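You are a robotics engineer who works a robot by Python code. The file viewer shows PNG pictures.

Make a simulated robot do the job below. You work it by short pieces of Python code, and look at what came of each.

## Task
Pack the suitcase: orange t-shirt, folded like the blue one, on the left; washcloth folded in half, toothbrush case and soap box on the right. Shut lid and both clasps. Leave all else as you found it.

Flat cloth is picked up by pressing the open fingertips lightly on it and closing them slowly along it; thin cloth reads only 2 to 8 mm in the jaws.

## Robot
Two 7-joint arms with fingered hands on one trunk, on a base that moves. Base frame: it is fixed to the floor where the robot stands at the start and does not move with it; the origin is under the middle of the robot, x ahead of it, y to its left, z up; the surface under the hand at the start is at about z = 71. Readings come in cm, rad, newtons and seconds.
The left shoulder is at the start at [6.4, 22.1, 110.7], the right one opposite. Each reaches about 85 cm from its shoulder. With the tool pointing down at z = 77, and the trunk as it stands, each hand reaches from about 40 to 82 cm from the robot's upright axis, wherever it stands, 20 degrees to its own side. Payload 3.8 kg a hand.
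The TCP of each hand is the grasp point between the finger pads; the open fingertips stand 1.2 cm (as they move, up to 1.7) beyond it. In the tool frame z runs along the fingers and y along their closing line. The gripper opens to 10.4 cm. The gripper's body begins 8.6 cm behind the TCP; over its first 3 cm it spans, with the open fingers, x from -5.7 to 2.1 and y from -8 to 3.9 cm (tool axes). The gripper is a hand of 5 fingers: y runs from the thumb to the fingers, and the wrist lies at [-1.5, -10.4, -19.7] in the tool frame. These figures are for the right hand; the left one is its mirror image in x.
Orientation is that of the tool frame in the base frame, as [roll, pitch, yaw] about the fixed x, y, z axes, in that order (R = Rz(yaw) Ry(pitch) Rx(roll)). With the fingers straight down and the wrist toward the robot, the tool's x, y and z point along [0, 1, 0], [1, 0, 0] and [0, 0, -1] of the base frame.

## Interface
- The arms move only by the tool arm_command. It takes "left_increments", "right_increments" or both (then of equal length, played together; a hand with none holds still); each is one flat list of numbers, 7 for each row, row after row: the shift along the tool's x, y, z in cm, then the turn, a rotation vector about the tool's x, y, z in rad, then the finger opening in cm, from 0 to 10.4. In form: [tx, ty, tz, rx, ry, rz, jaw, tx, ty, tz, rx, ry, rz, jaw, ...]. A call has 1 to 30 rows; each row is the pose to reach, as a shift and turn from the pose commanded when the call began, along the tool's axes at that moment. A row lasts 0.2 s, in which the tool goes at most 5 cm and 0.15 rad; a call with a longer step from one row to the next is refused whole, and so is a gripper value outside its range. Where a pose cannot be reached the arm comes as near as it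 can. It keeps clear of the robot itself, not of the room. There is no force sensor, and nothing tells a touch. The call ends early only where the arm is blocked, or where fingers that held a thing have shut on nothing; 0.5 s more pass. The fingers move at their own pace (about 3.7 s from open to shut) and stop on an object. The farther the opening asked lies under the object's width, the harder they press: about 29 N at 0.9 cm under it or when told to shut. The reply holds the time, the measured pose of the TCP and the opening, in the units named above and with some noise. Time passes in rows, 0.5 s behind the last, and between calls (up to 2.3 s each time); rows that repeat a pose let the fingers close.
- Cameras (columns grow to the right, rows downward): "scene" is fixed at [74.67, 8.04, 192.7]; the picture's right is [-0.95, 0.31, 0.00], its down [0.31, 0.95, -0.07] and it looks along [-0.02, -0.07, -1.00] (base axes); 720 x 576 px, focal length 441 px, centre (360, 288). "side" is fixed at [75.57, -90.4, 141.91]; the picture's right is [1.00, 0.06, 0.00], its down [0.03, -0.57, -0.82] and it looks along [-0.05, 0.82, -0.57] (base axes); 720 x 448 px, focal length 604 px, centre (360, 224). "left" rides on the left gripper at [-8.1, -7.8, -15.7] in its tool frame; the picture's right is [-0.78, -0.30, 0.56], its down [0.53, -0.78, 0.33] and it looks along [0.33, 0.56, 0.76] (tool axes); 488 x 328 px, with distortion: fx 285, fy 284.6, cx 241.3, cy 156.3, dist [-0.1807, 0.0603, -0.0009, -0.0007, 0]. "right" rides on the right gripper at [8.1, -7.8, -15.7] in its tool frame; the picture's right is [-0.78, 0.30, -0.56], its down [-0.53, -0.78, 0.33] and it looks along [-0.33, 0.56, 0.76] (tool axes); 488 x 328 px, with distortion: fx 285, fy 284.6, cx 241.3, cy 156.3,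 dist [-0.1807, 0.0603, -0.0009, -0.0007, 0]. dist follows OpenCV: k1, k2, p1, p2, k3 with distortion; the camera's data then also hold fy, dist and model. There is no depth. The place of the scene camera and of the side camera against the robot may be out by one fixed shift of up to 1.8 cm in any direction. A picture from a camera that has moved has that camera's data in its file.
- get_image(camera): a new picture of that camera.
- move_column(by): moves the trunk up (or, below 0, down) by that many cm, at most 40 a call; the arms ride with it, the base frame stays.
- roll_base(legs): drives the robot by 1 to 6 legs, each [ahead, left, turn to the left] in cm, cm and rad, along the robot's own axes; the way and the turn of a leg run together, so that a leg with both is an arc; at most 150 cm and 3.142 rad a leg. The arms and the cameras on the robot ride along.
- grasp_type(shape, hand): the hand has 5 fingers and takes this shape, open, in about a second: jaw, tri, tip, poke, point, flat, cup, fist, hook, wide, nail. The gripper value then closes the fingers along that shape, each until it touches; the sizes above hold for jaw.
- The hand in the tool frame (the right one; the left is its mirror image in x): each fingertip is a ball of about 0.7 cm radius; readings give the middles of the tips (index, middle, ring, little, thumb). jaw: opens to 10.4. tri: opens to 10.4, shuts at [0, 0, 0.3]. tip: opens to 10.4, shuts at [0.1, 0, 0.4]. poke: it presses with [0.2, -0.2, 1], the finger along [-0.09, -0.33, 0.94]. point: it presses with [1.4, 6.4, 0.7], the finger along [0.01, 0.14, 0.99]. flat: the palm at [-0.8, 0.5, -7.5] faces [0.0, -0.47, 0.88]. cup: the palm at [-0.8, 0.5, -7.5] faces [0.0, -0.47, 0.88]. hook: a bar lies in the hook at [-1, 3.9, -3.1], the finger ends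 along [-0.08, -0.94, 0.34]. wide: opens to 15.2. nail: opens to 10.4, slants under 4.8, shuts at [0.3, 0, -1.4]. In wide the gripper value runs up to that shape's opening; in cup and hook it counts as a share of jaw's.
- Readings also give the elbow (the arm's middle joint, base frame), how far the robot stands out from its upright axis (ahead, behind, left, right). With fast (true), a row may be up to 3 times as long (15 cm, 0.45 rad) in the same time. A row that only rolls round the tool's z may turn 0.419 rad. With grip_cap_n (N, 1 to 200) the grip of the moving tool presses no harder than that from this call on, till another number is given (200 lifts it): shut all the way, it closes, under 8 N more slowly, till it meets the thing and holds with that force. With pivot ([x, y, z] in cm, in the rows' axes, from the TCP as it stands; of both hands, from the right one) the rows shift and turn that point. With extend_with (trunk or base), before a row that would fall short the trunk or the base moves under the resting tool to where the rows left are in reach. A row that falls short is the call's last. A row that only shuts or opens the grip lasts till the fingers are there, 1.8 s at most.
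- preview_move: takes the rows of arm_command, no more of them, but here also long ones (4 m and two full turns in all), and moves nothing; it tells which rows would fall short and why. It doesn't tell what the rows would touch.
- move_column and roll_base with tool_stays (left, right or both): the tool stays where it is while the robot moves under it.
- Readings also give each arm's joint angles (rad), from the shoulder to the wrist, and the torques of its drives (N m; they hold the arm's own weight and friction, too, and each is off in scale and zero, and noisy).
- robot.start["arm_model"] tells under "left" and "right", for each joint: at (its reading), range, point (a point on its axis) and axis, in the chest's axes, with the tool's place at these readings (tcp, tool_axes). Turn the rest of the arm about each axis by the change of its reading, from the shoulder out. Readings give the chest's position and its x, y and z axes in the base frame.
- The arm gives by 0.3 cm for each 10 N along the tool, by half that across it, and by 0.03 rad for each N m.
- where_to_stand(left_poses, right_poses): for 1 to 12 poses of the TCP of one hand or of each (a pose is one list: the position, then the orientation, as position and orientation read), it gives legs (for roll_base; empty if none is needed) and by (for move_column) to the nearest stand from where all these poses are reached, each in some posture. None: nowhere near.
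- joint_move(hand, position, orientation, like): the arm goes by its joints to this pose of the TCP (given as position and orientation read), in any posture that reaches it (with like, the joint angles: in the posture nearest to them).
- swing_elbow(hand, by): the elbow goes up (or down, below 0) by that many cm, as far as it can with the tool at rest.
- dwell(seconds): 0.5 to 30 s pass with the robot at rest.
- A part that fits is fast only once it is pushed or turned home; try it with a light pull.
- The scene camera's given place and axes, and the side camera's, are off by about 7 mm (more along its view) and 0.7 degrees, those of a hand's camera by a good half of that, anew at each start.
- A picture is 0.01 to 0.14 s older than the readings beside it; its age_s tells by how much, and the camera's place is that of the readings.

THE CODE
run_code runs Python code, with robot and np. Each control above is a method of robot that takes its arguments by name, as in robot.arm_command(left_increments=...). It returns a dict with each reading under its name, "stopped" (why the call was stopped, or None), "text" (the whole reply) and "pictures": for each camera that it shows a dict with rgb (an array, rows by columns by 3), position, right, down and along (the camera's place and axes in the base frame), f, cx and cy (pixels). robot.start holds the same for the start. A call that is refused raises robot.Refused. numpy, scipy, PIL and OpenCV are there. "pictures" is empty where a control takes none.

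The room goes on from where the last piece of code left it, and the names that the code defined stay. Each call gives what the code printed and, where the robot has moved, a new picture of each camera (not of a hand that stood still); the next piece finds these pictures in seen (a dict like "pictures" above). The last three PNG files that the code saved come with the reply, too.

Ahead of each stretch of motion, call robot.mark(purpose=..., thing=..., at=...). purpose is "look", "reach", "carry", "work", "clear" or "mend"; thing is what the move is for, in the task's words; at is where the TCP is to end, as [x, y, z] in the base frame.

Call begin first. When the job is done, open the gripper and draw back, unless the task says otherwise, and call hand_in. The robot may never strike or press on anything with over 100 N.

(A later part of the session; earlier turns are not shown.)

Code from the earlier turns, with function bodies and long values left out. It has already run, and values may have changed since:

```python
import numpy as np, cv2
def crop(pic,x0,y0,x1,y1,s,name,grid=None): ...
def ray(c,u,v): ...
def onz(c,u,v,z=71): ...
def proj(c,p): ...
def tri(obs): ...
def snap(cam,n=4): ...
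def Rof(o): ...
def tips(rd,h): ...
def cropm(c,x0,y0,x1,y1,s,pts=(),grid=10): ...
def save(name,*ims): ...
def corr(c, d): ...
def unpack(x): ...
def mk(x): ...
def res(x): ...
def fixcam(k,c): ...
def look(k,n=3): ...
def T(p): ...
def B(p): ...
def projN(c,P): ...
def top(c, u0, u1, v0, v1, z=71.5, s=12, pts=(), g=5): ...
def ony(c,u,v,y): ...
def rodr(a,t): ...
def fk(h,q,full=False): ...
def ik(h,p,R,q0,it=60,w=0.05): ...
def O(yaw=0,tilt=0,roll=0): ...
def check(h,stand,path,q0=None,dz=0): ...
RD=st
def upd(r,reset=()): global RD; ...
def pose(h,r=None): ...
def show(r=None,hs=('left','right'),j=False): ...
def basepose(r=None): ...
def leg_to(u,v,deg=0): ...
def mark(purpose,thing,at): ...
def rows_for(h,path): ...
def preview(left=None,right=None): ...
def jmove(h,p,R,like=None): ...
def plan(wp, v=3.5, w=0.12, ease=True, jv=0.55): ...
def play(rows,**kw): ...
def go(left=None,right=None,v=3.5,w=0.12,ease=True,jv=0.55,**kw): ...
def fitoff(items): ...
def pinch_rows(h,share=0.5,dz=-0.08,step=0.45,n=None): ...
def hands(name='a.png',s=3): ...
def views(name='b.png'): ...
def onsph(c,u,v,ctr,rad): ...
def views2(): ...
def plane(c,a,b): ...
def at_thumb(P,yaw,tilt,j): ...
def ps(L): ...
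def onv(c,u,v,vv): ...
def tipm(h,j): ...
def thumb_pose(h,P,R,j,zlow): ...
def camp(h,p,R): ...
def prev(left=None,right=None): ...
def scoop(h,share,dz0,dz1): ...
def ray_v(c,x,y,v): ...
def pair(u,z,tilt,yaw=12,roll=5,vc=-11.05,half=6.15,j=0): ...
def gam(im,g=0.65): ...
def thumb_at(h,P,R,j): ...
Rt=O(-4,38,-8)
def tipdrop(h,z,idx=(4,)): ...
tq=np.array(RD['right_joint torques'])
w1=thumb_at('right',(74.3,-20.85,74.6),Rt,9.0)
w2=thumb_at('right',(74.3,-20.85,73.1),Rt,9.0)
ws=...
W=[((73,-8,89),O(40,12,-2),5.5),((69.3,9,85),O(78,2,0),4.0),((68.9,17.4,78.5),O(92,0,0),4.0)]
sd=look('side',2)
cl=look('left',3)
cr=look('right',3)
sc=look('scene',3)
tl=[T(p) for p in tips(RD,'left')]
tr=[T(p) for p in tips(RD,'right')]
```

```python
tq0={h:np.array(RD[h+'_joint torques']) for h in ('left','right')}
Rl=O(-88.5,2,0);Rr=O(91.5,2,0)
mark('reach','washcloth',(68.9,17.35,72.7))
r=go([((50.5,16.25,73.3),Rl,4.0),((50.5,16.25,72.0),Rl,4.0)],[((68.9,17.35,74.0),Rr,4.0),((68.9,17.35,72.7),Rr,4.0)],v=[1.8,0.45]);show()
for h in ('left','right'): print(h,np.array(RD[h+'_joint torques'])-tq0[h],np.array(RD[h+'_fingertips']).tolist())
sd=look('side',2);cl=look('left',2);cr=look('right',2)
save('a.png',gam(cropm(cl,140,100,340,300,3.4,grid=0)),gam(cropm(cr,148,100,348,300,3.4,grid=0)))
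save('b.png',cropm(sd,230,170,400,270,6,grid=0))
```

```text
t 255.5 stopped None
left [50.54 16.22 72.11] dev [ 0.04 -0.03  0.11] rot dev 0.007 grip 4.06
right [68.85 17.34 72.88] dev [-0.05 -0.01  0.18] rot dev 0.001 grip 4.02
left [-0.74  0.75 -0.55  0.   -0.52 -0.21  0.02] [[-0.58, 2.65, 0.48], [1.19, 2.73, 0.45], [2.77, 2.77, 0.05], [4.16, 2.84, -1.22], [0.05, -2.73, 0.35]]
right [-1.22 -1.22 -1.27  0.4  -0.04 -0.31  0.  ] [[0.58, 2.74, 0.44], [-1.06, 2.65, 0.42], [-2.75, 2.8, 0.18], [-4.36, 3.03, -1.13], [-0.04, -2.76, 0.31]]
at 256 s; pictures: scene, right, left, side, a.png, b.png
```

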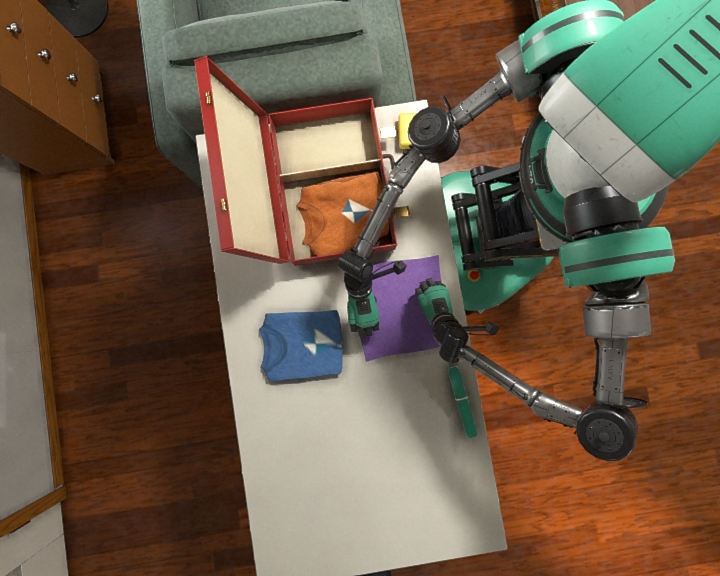

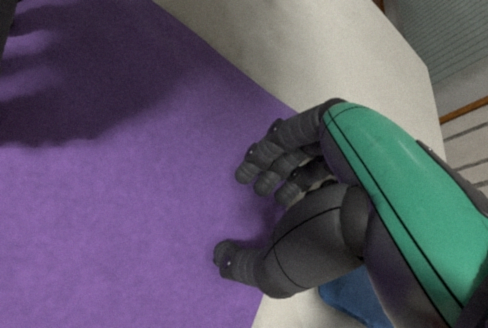

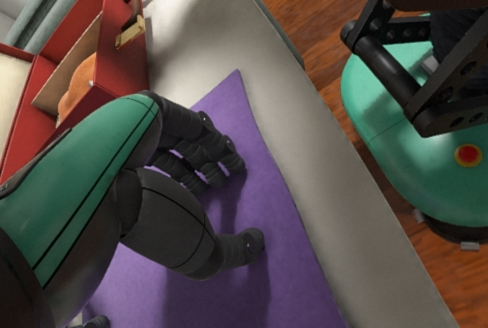

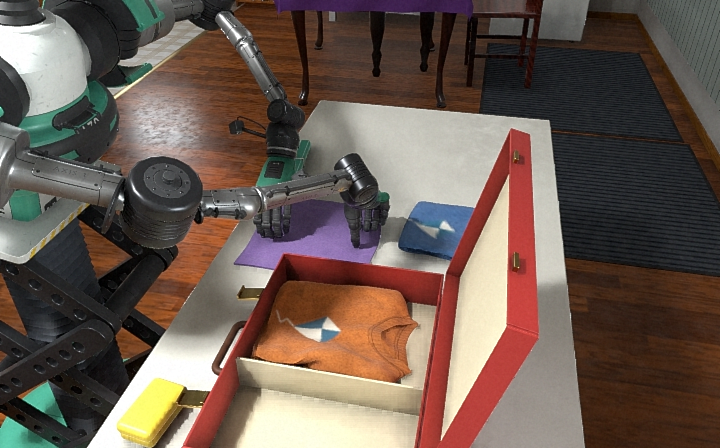

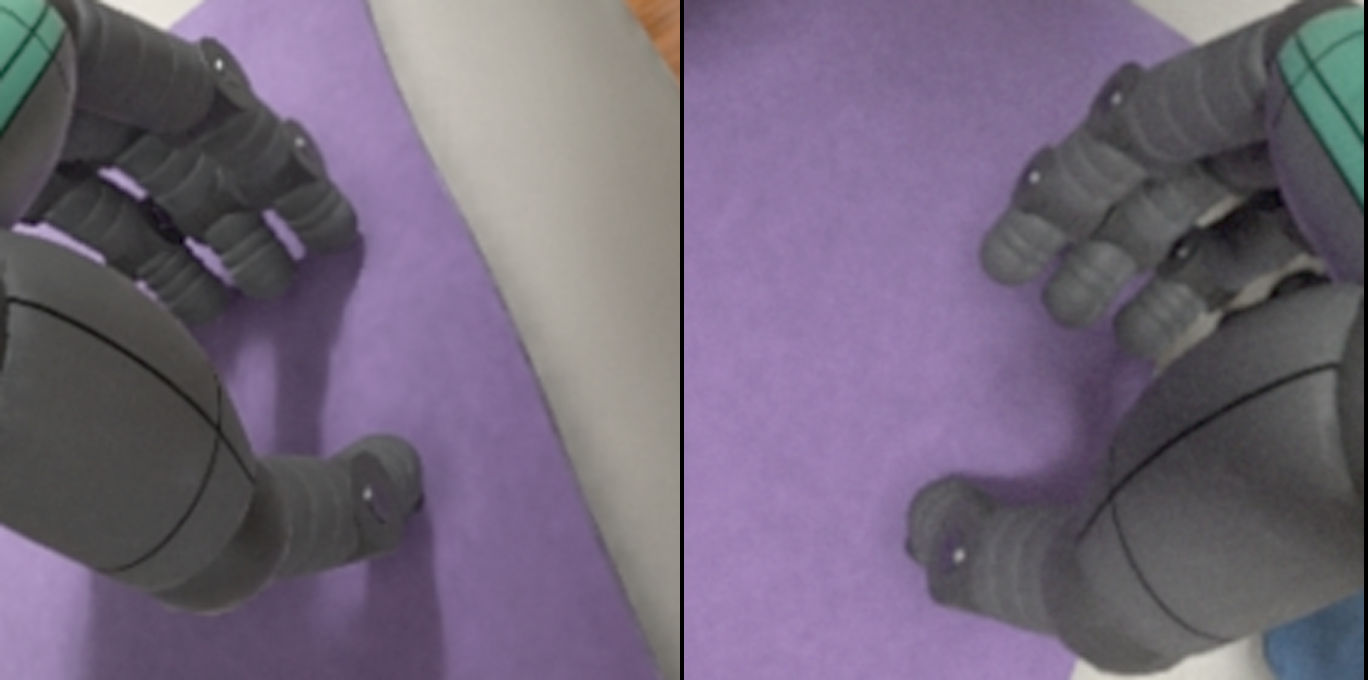

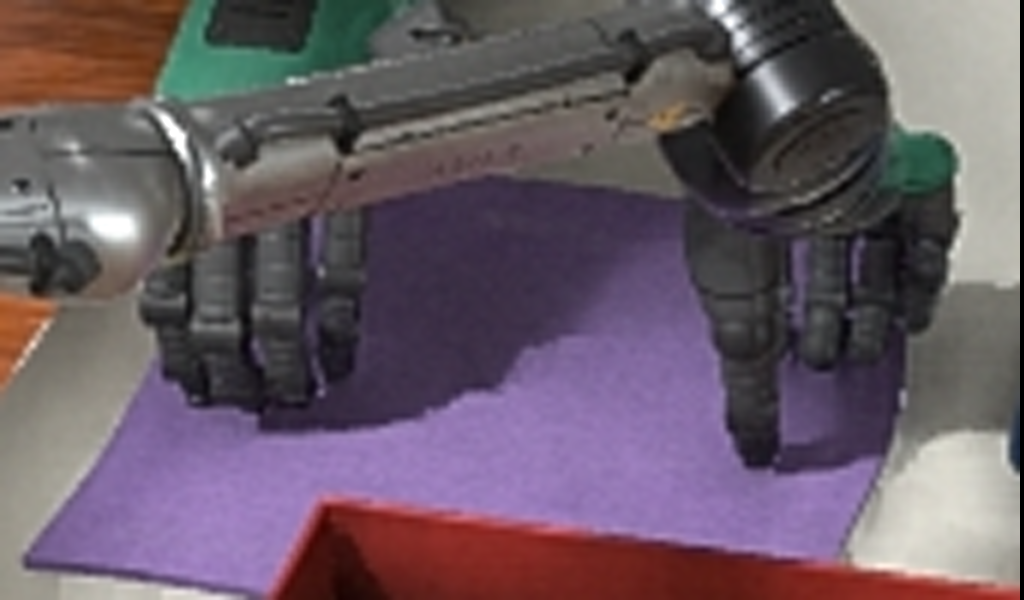

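```python
rl=pinch_rows('left',0,-0.13,step=0.38);rr=pinch_rows('right',0,-0.12,step=0.38)
mark('work','washcloth',rr[-1][0])
r=play({'left':rl,'right':rr},grip_cap_n=26);show()
for h in ('left','right'): print(h,np.array(RD[h+'_joint torques'])-tq0[h],np.array(RD[h+'_fingertips']).tolist())
sd=look('side',2);cl=look('left',2);cr=look('right',2);sc=look('scene',3)
save('a.png',gam(cropm(cl,140,60,400,320,2.6,grid=0)),gam(cropm(cr,88,60,348,320,2.6,grid=0)))
save('b.png',cropm(sd,230,170,400,270,6,grid=0));save('c.png',top(sc,42,78,0,34,z=71.5,s=24))
```

```text
t 259.1 stopped None
left [50.49 16.22 71.99] dev [-0.01 -0.03  0.12] rot dev 0.005 grip 0.94
right [68.82 17.36 72.74] dev [-0.08  0.01  0.16] rot dev 0.002 grip 0.86
left [ 0.09  0.75 -0.08  0.23 -0.4  -0.29 -0.04] [[-0.54, 1.3, 0.42], [1.11, 1.02, 0.27], [2.82, 0.87, 0.08], [4.23, 0.99, -1.28], [-0.07, -0.27, -0.01]]
right [-1.61 -0.35 -1.57 -0.21 -0.22 -0.35 -0.08] [[0.67, 1.37, 0.32], [-1.02, 0.97, 0.24], [-2.75, 0.74, 0.01], [-4.34, 0.9, -1.15], [0.26, -0.17, -0.06]]
at 260 s; pictures: scene, right, left, side, a.png, b.png, c.png
```

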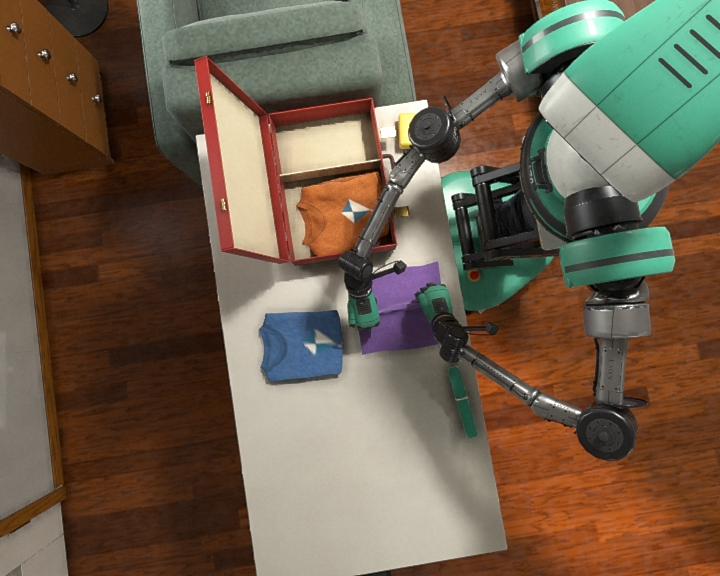

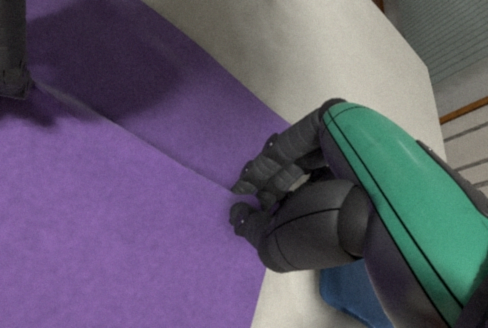

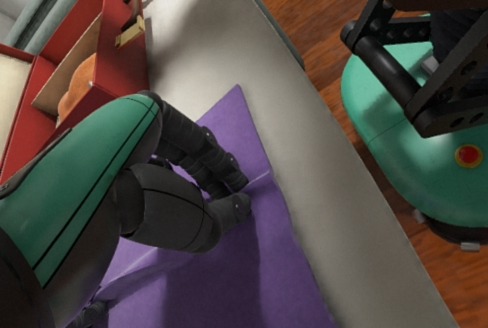

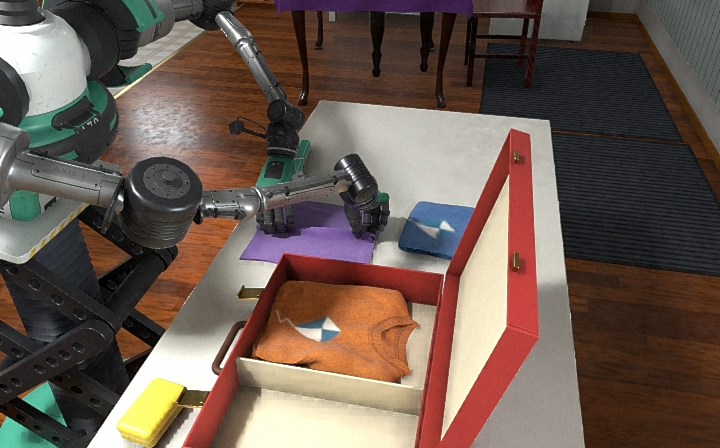

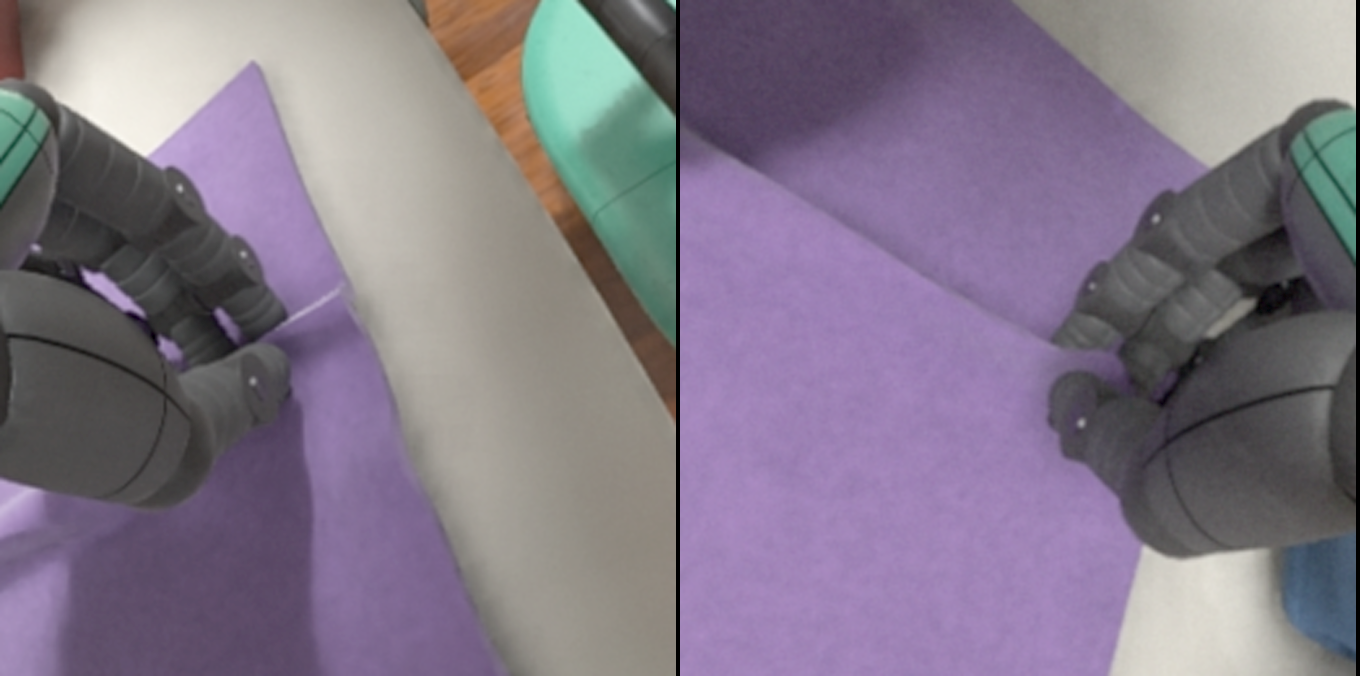

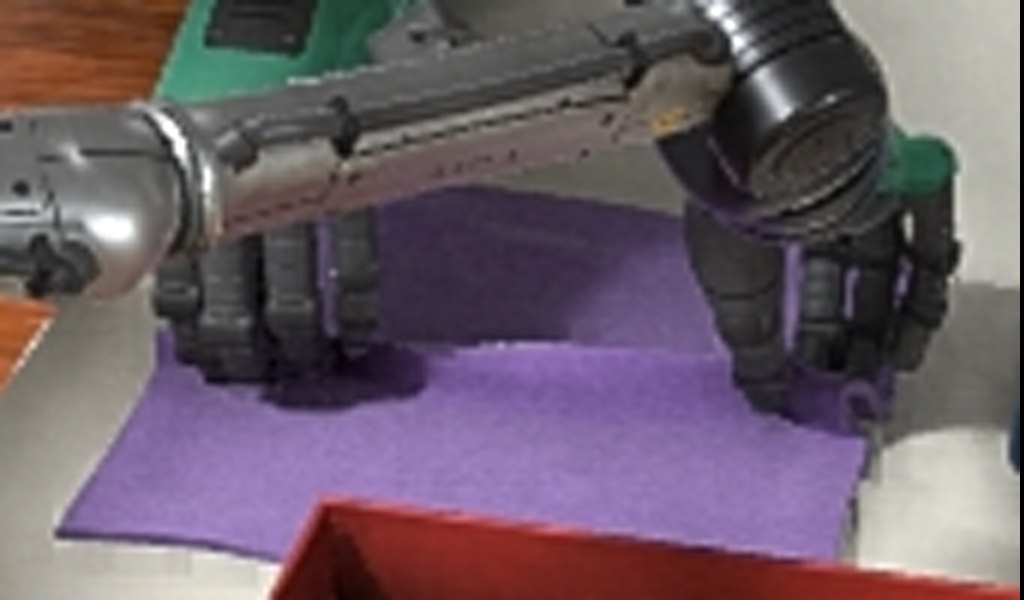

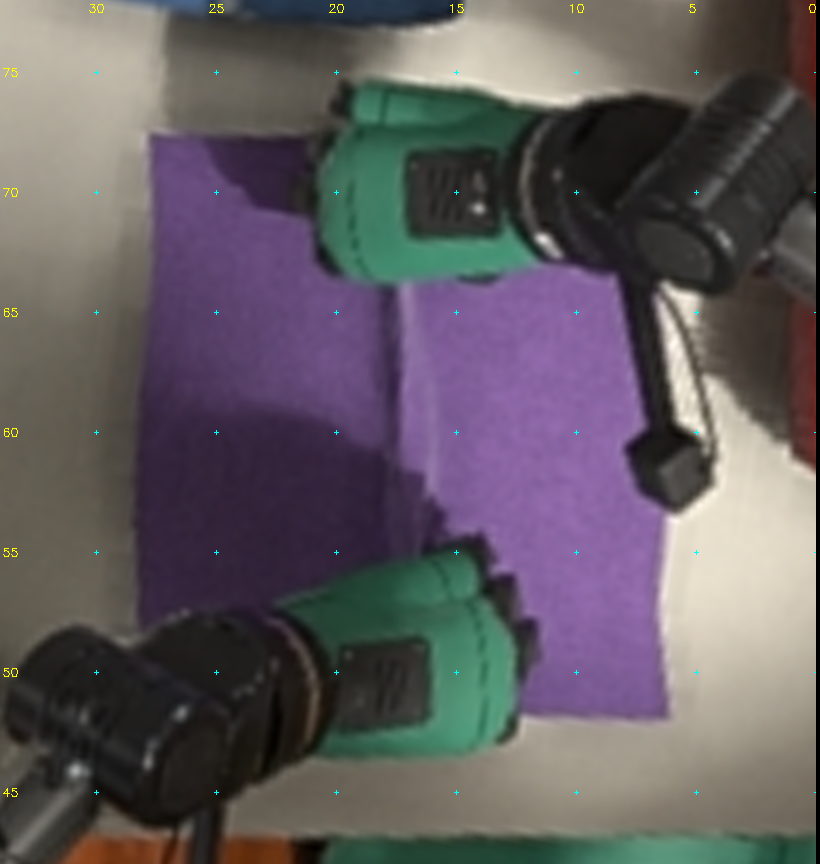

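```python
def wp2(u,v,z,tl=2,tr=2,rollr=0,j=0,du=18.4,dv=0.7,yl=-89,yr=91):
    return ((u,v,z),O(yl,tl,0),j),((u+du,v+dv,z+0.7),O(yr,tr,rollr),j)
path=[wp2(50.5,16.25,75,dv=1.1,yl=-88.5,yr=91.5),wp2(51,16,84,dv=1.0,du=18.5),wp2(56,11,91,du=18.6,dv=0.8)]
L=[p[0] for p in path];Rw=[p[1] for p in path]
if prev(L,Rw):
    mark('carry','washcloth',Rw[-1][0])
    r=go(L,Rw,v=[1.0,1.8,2.2]);show()
    sd=look('side',2);cl=look('left',2);cr=look('right',2);sc=look('scene',3)
    save('a.png',gam(cropm(cl,100,0,488,328,1.8,grid=0)),gam(cropm(cr,0,0,388,328,1.8,grid=0)))
    save('b.png',cropm(sd,230,110,430,280,5,grid=0));save('c.png',top(sc,42,85,-5,30,z=85,s=20))
```

```text
every row is in reach
t 265.0 stopped None
left [55.98 10.93 91.06] dev [-0.02 -0.07  0.06] rot dev 0.006 grip 0.31
right [74.52 11.73 91.75] dev [-0.08 -0.07  0.05] rot dev 0.003 grip 0.39
at 266 s; pictures: scene, right, left, side, a.png, b.png, c.png
```

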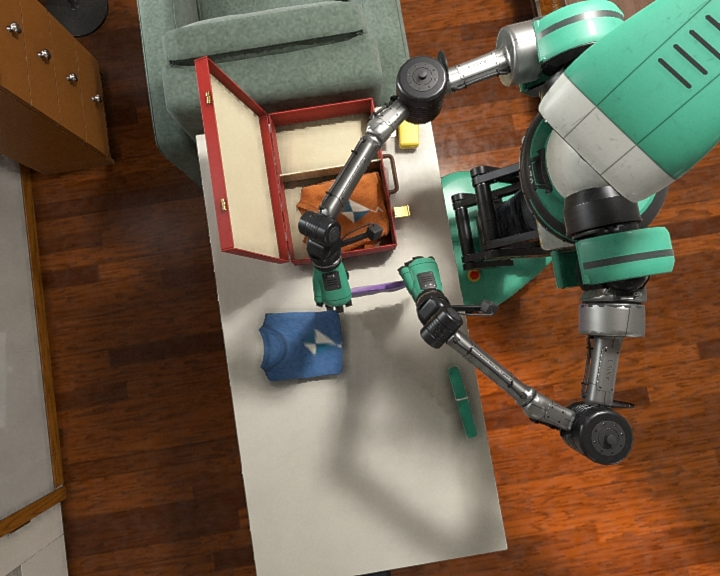

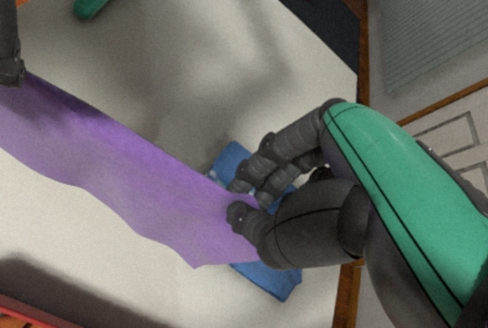

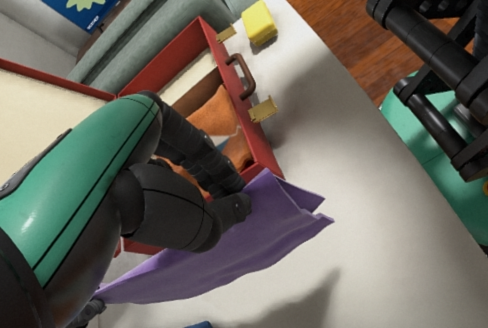

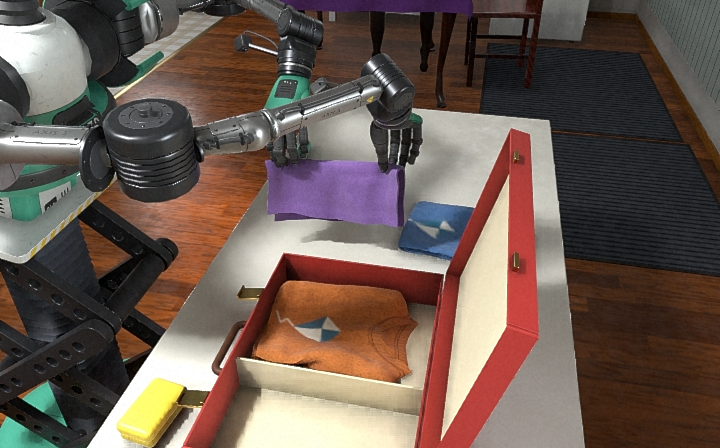

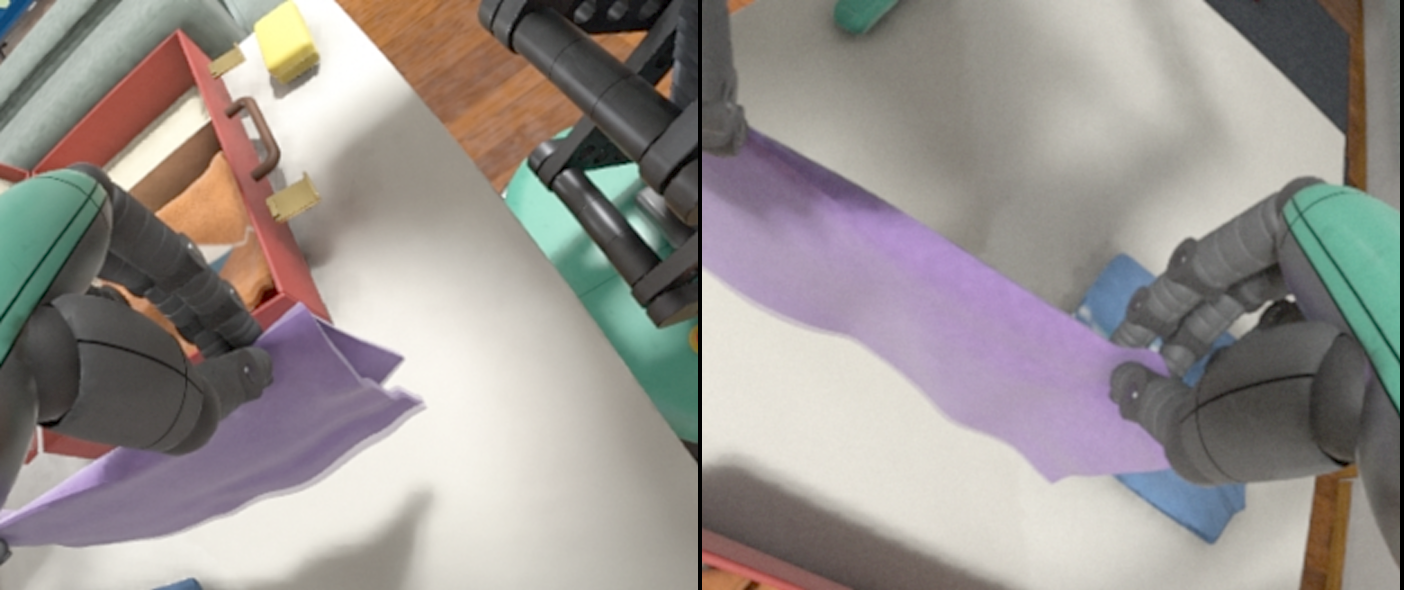

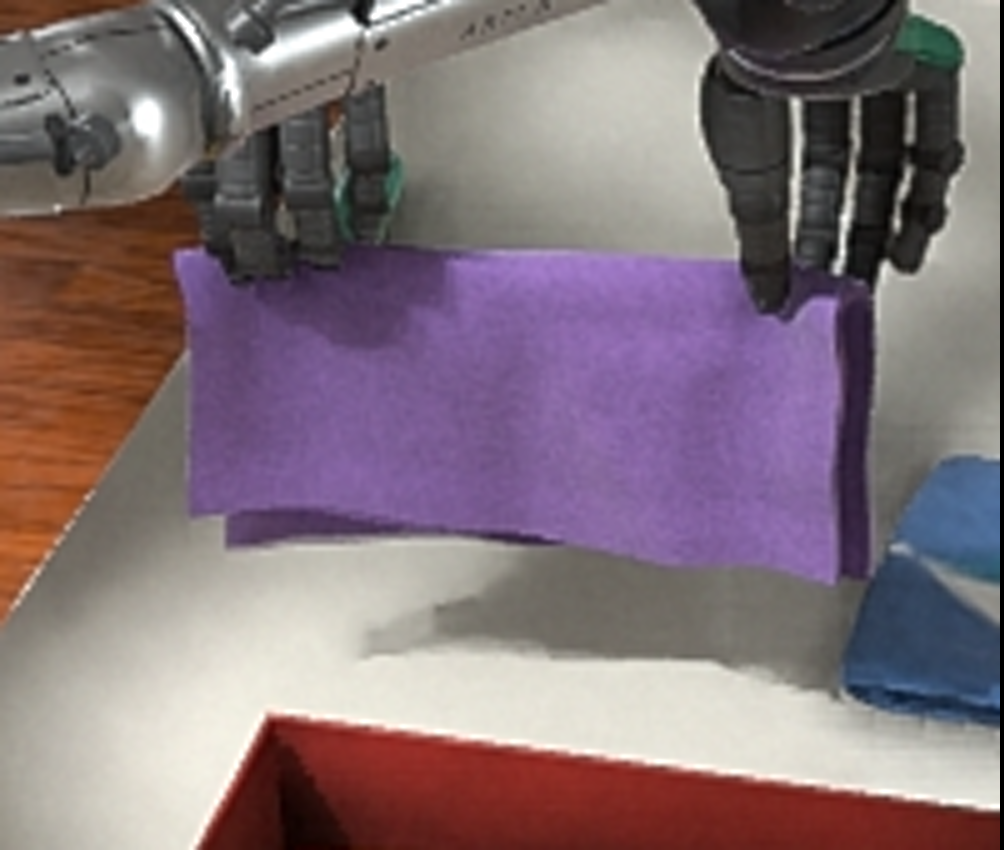

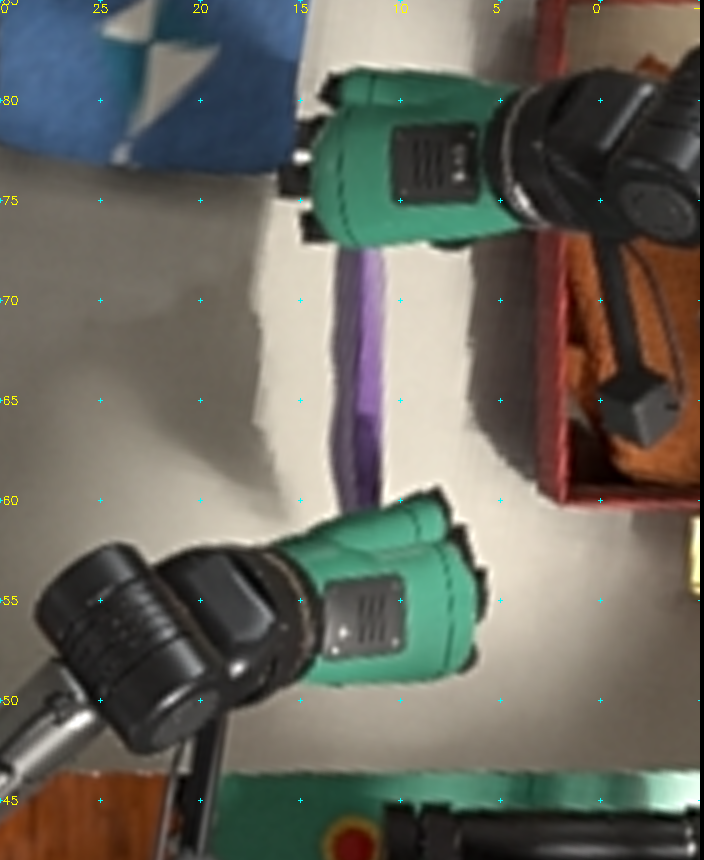

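```python
for k,a,b in (('near -v',(100+403/1.8,357/1.8),(268,213)),('near +v',(100+425/1.8,405/1.8),(275.4,219.4)),('ridge',(100+300/1.8,305/1.8),(265,160.4))):
    p,e=tri([(cl,*a),(sd,*b)]);print(k,T(p),e)
p,e=tri([(cr,(1052-702)/1.8,482/1.8),(sd,397,226.4)]);print('far -v',T(p),e)
print('far ridge',ray_v(sd,403,166.5,12),'far +v',ray_v(sd,403.5,225.6,12.7))
path=[wp2(62,-2,92,du=18.6,dv=0.4,yl=-90,yr=90),wp2(63,-14,90.5,du=18.6,dv=0.3,yl=-90,yr=90,rollr=-4),wp2(63,-22,87.3,tl=6,tr=-3,du=18.6,dv=0.3,yl=-90,yr=90,rollr=-6),
 wp2(63,-27.5,83,tl=10,tr=-8,du=18.6,dv=0.3,yl=-90,yr=90,rollr=-8),wp2(63,-32,78.8,tl=16,tr=-14,du=18.6,dv=0.3,yl=-90,yr=90,rollr=-10),wp2(63,-35,74.5,tl=22,tr=-20,du=18.6,dv=0.3,yl=-90,yr=90,rollr=-12)]
prev([p[0] for p in path],[p[1] for p in path])
p,R,j=path[-1][1];print((p+tipm('right',0)@R.T).round(1),p+R@np.array([-5.8,3,-6]),p+R@np.array([0,-5,-7]))
p,R,j=path[-1][0];print((p+tipm('left',0)@R.T).round(1),p+R@np.array([0,4.5,-4]),camp('left',np.array(p),R))
```

```text
near -v [53.05  9.52 80.27] [0.3, 0.3]
near +v [53.6  11.6  77.56] [0.26, 0.26]
ridge [53.34 10.05 91.02] [0.19, 0.19]
far -v [77.4   9.8  80.83] [0.02, 0.02]
far ridge [77.61 12.   91.76] far +v [78.18 12.7  79.15]
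every row is in reach
[[ 81.1 -34.2  74.5]
 [ 82.8 -34.1  74.8]
 [ 84.3 -33.8  75.5]
 [ 85.5 -33.1  76.9]
 [ 81.7 -35.5  75.2]] [ 86.03 -29.46  80.82] [ 80.14 -37.06  83.34]
[[ 62.4 -35.8  74.4]
 [ 64.1 -35.8  74.4]
 [ 65.8 -35.6  74.8]
 [ 67.2 -35.4  76. ]
 [ 63.  -34.5  74. ]] [ 63.   -37.67  79.89] [ 54.9  -21.89  86.13]
at 267 s; pictures: scene, side
```

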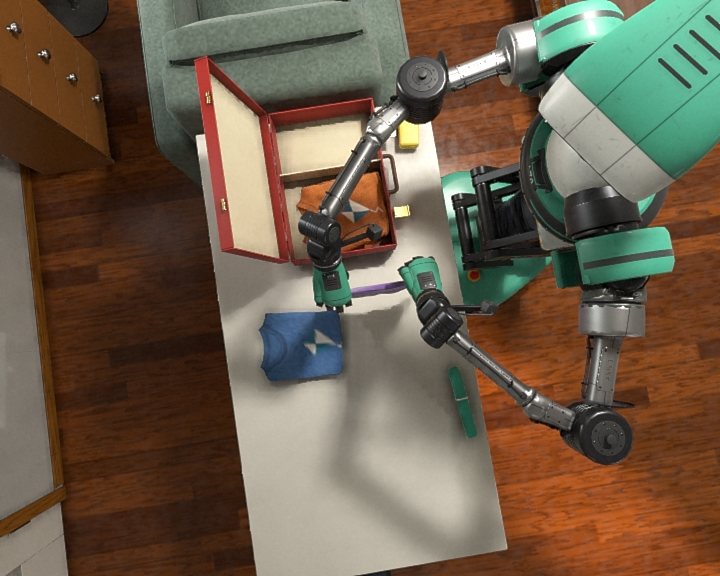

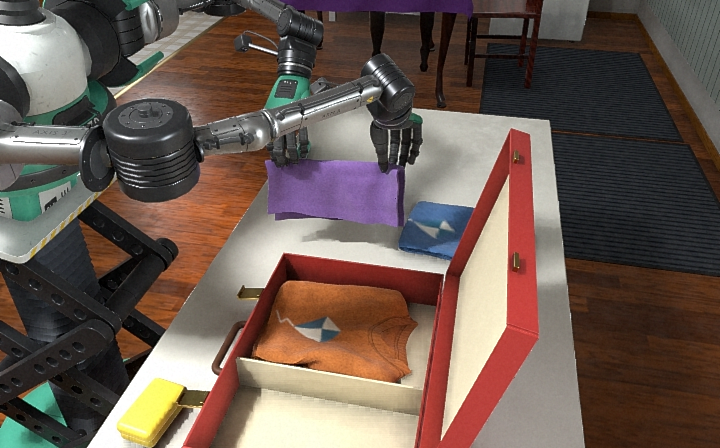

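```python
def wq(v,z,tl,tr,rr,j=0,u=62.8): return wp2(u,v,z,tl=tl,tr=tr,rollr=rr,j=j,du=18.6,dv=0.5,yl=-90,yr=90)
path=[wp2(61.5,0,92.6,du=18.6,dv=0.6,yl=-90,yr=90),wq(-13,90.5,3,1,-3),wq(-20,87,6,-3,-6),wq(-24,84.3,10,-7,-8),wq(-28,81.8,15,-11,-11),wq(-31.5,79,20,-15,-13)]
L=[p[0] for p in path];Rw=[p[1] for p in path]
if prev(L,Rw):
    mark('carry','washcloth',Rw[-1][0])
    r=go(L,Rw,v=[2.5,2.5,1.8,1.4,1.3,1.2]);show()
    def vr():
        sd=look('side',2);cl=look('left',2);cr=look('right',2);sc=look('scene',3)
        box=[B((u,v,z)) for u in (59.3,73,86.5) for v,z in ((-22.4,77.3),(-38.9,78),(-38.9,71.8))]
        save('a.png',gam(cropm(cl,100,0,488,328,1.8,grid=0,pts=box)),gam(cropm(cr,0,0,388,328,1.8,grid=0,pts=box)))
        save('b.png',cropm(sd,170,230,470,448,3.6,grid=0));save('c.png',top(sc,50,95,-45,3,z=73,s=19))
        return sc,sd,cl,cr
    sc,sd,cl,cr=vr()
```

```text
every row is in reach
t 273.6 stopped None
left [ 62.77 -31.47  78.98] dev [-0.03  0.03 -0.02] rot dev 0.004 grip 0.27
right [ 81.38 -31.08  79.75] dev [-0.02 -0.08  0.05] rot dev 0.002 grip 0.35
at 274 s; pictures: scene, right, left, side, a.png, b.png, c.png
```

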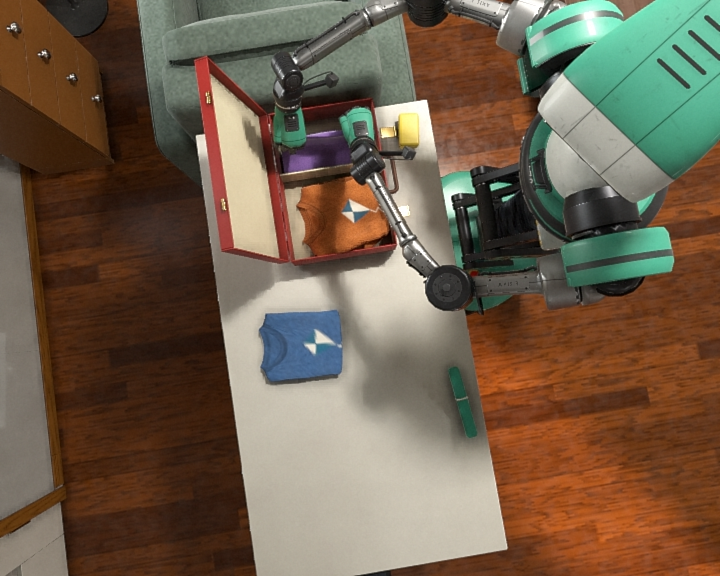

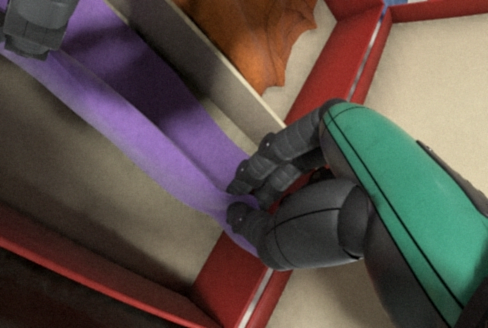

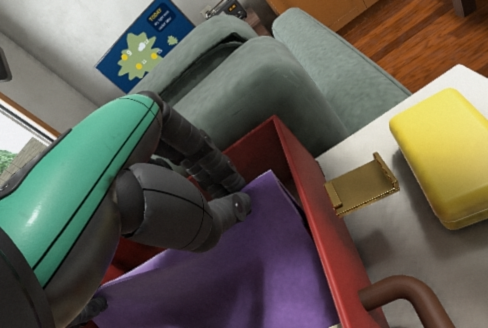

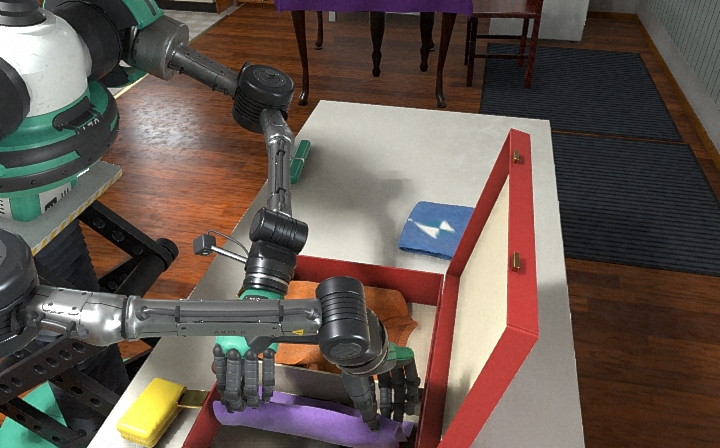

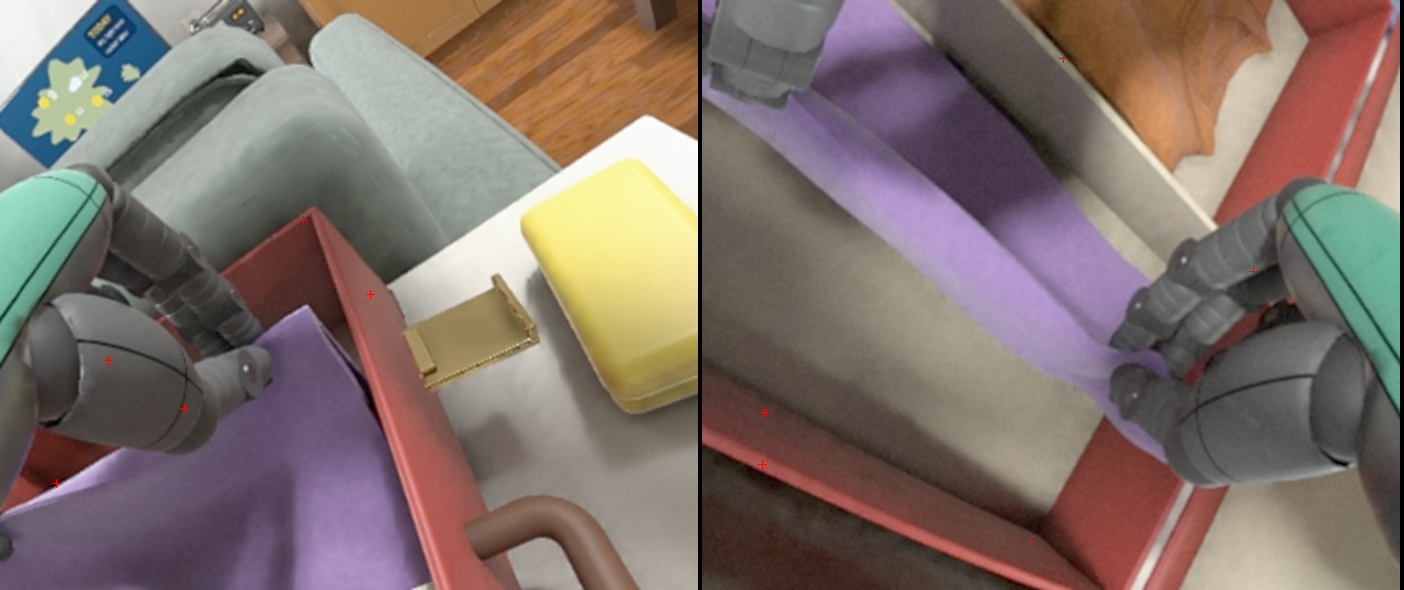

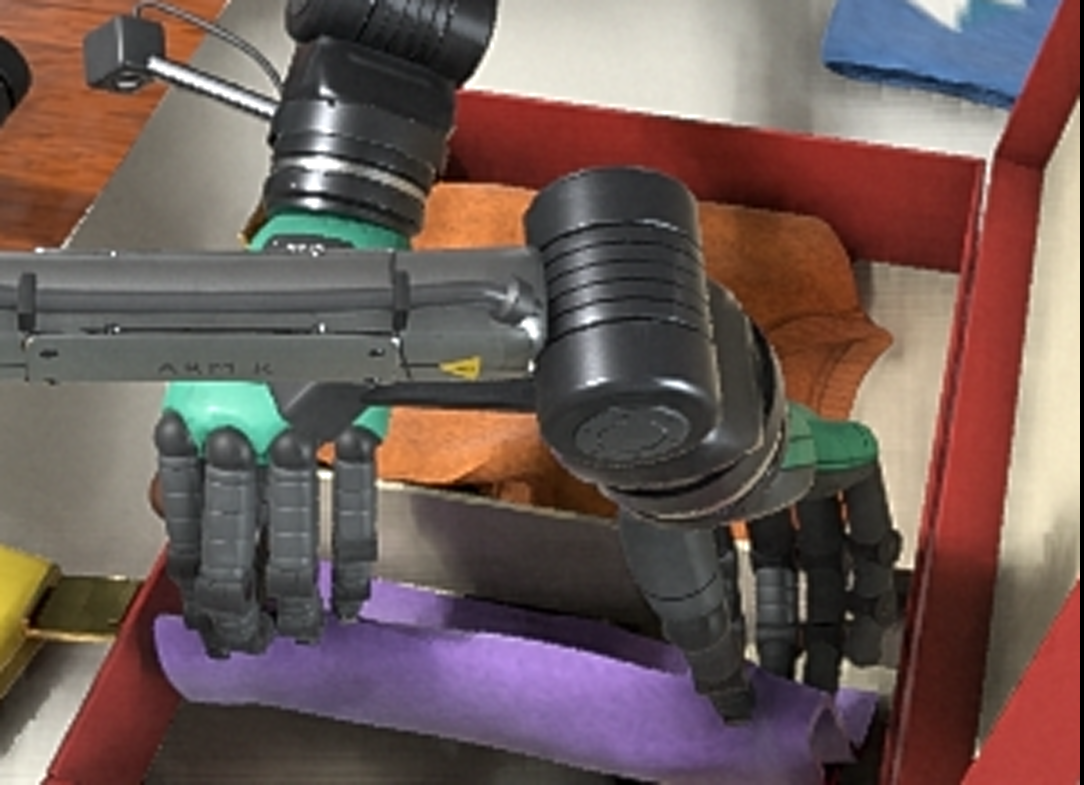

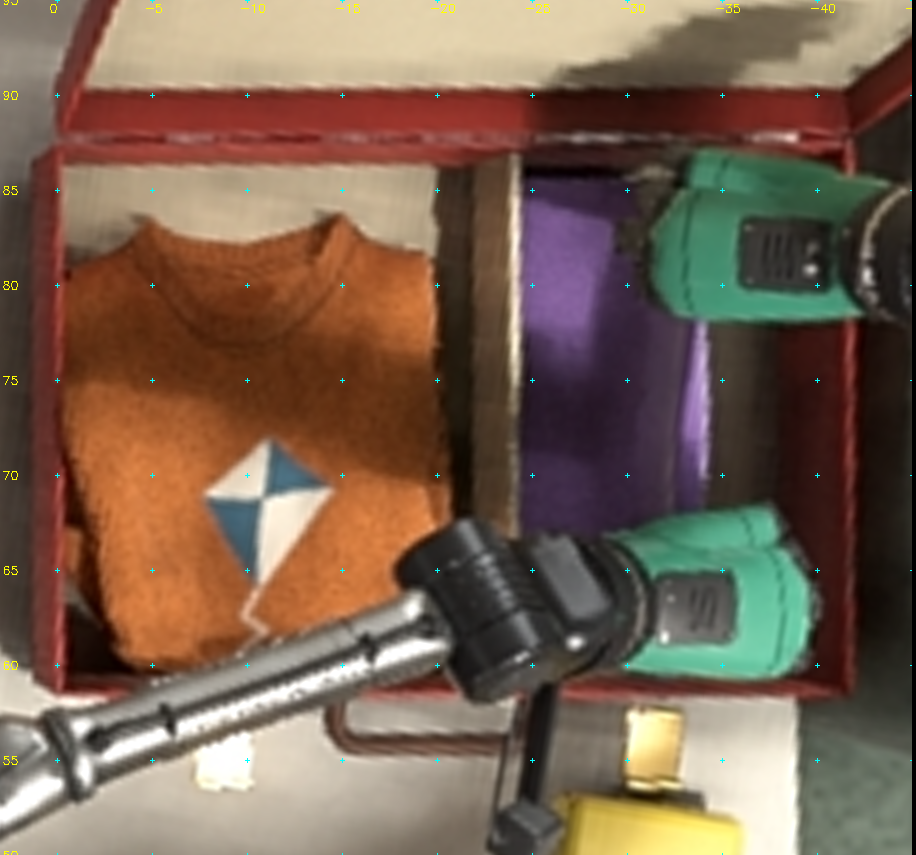

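```python
path=[wq(-34.3,76.9,24,-18,-15),wq(-35.9,74.9,26,-21,-16)]
L=[p[0] for p in path];Rw=[p[1] for p in path]
(pl,Rl,_),(pr,Rr,_)=path[-1];pl=np.array(pl);pr=np.array(pr)
j=2.4
# open with the wall-side digit staying put
pl2=pl-Rl[:,1]*0.85+[0,0,0.35];pr2=pr+Rr[:,1]*0.7+[0,0,0.3]
L2=[(pl2,Rl,j),(pl2+[0,0.5,4.5],Rl,3.0),((60,-27,89),O(-80,14,0),4)]
R2=[(pr2,Rr,j),(pr2+[-0.6,0.3,4.5],Rr,3.0),((76,-35,89),O(80,-10,-8),4)]
if prev(L+L2,Rw+R2):
    mark('carry','washcloth',Rw[-1][0])
    r=go(L,Rw,v=[1.1,0.8]);show()
    for h in ('left','right'): print(h,np.array(RD[h+'_joint torques']))
    sc,sd,cl,cr=vr()
```

```text
every row is in reach
t 275.7 stopped None
left [ 62.72 -35.92  74.86] dev [-0.08 -0.02 -0.04] rot dev 0.002 grip 0.27
right [ 81.33 -35.45  75.61] dev [-0.07 -0.05  0.01] rot dev 0.004 grip 0.31
left [16.41 -4.89  5.25  3.9   0.54  0.38  0.08]
right [17.62  1.12  7.57 -1.14  0.49  0.78 -0.03]
at 276 s; pictures: scene, right, left, side, a.png, b.png, c.png
```

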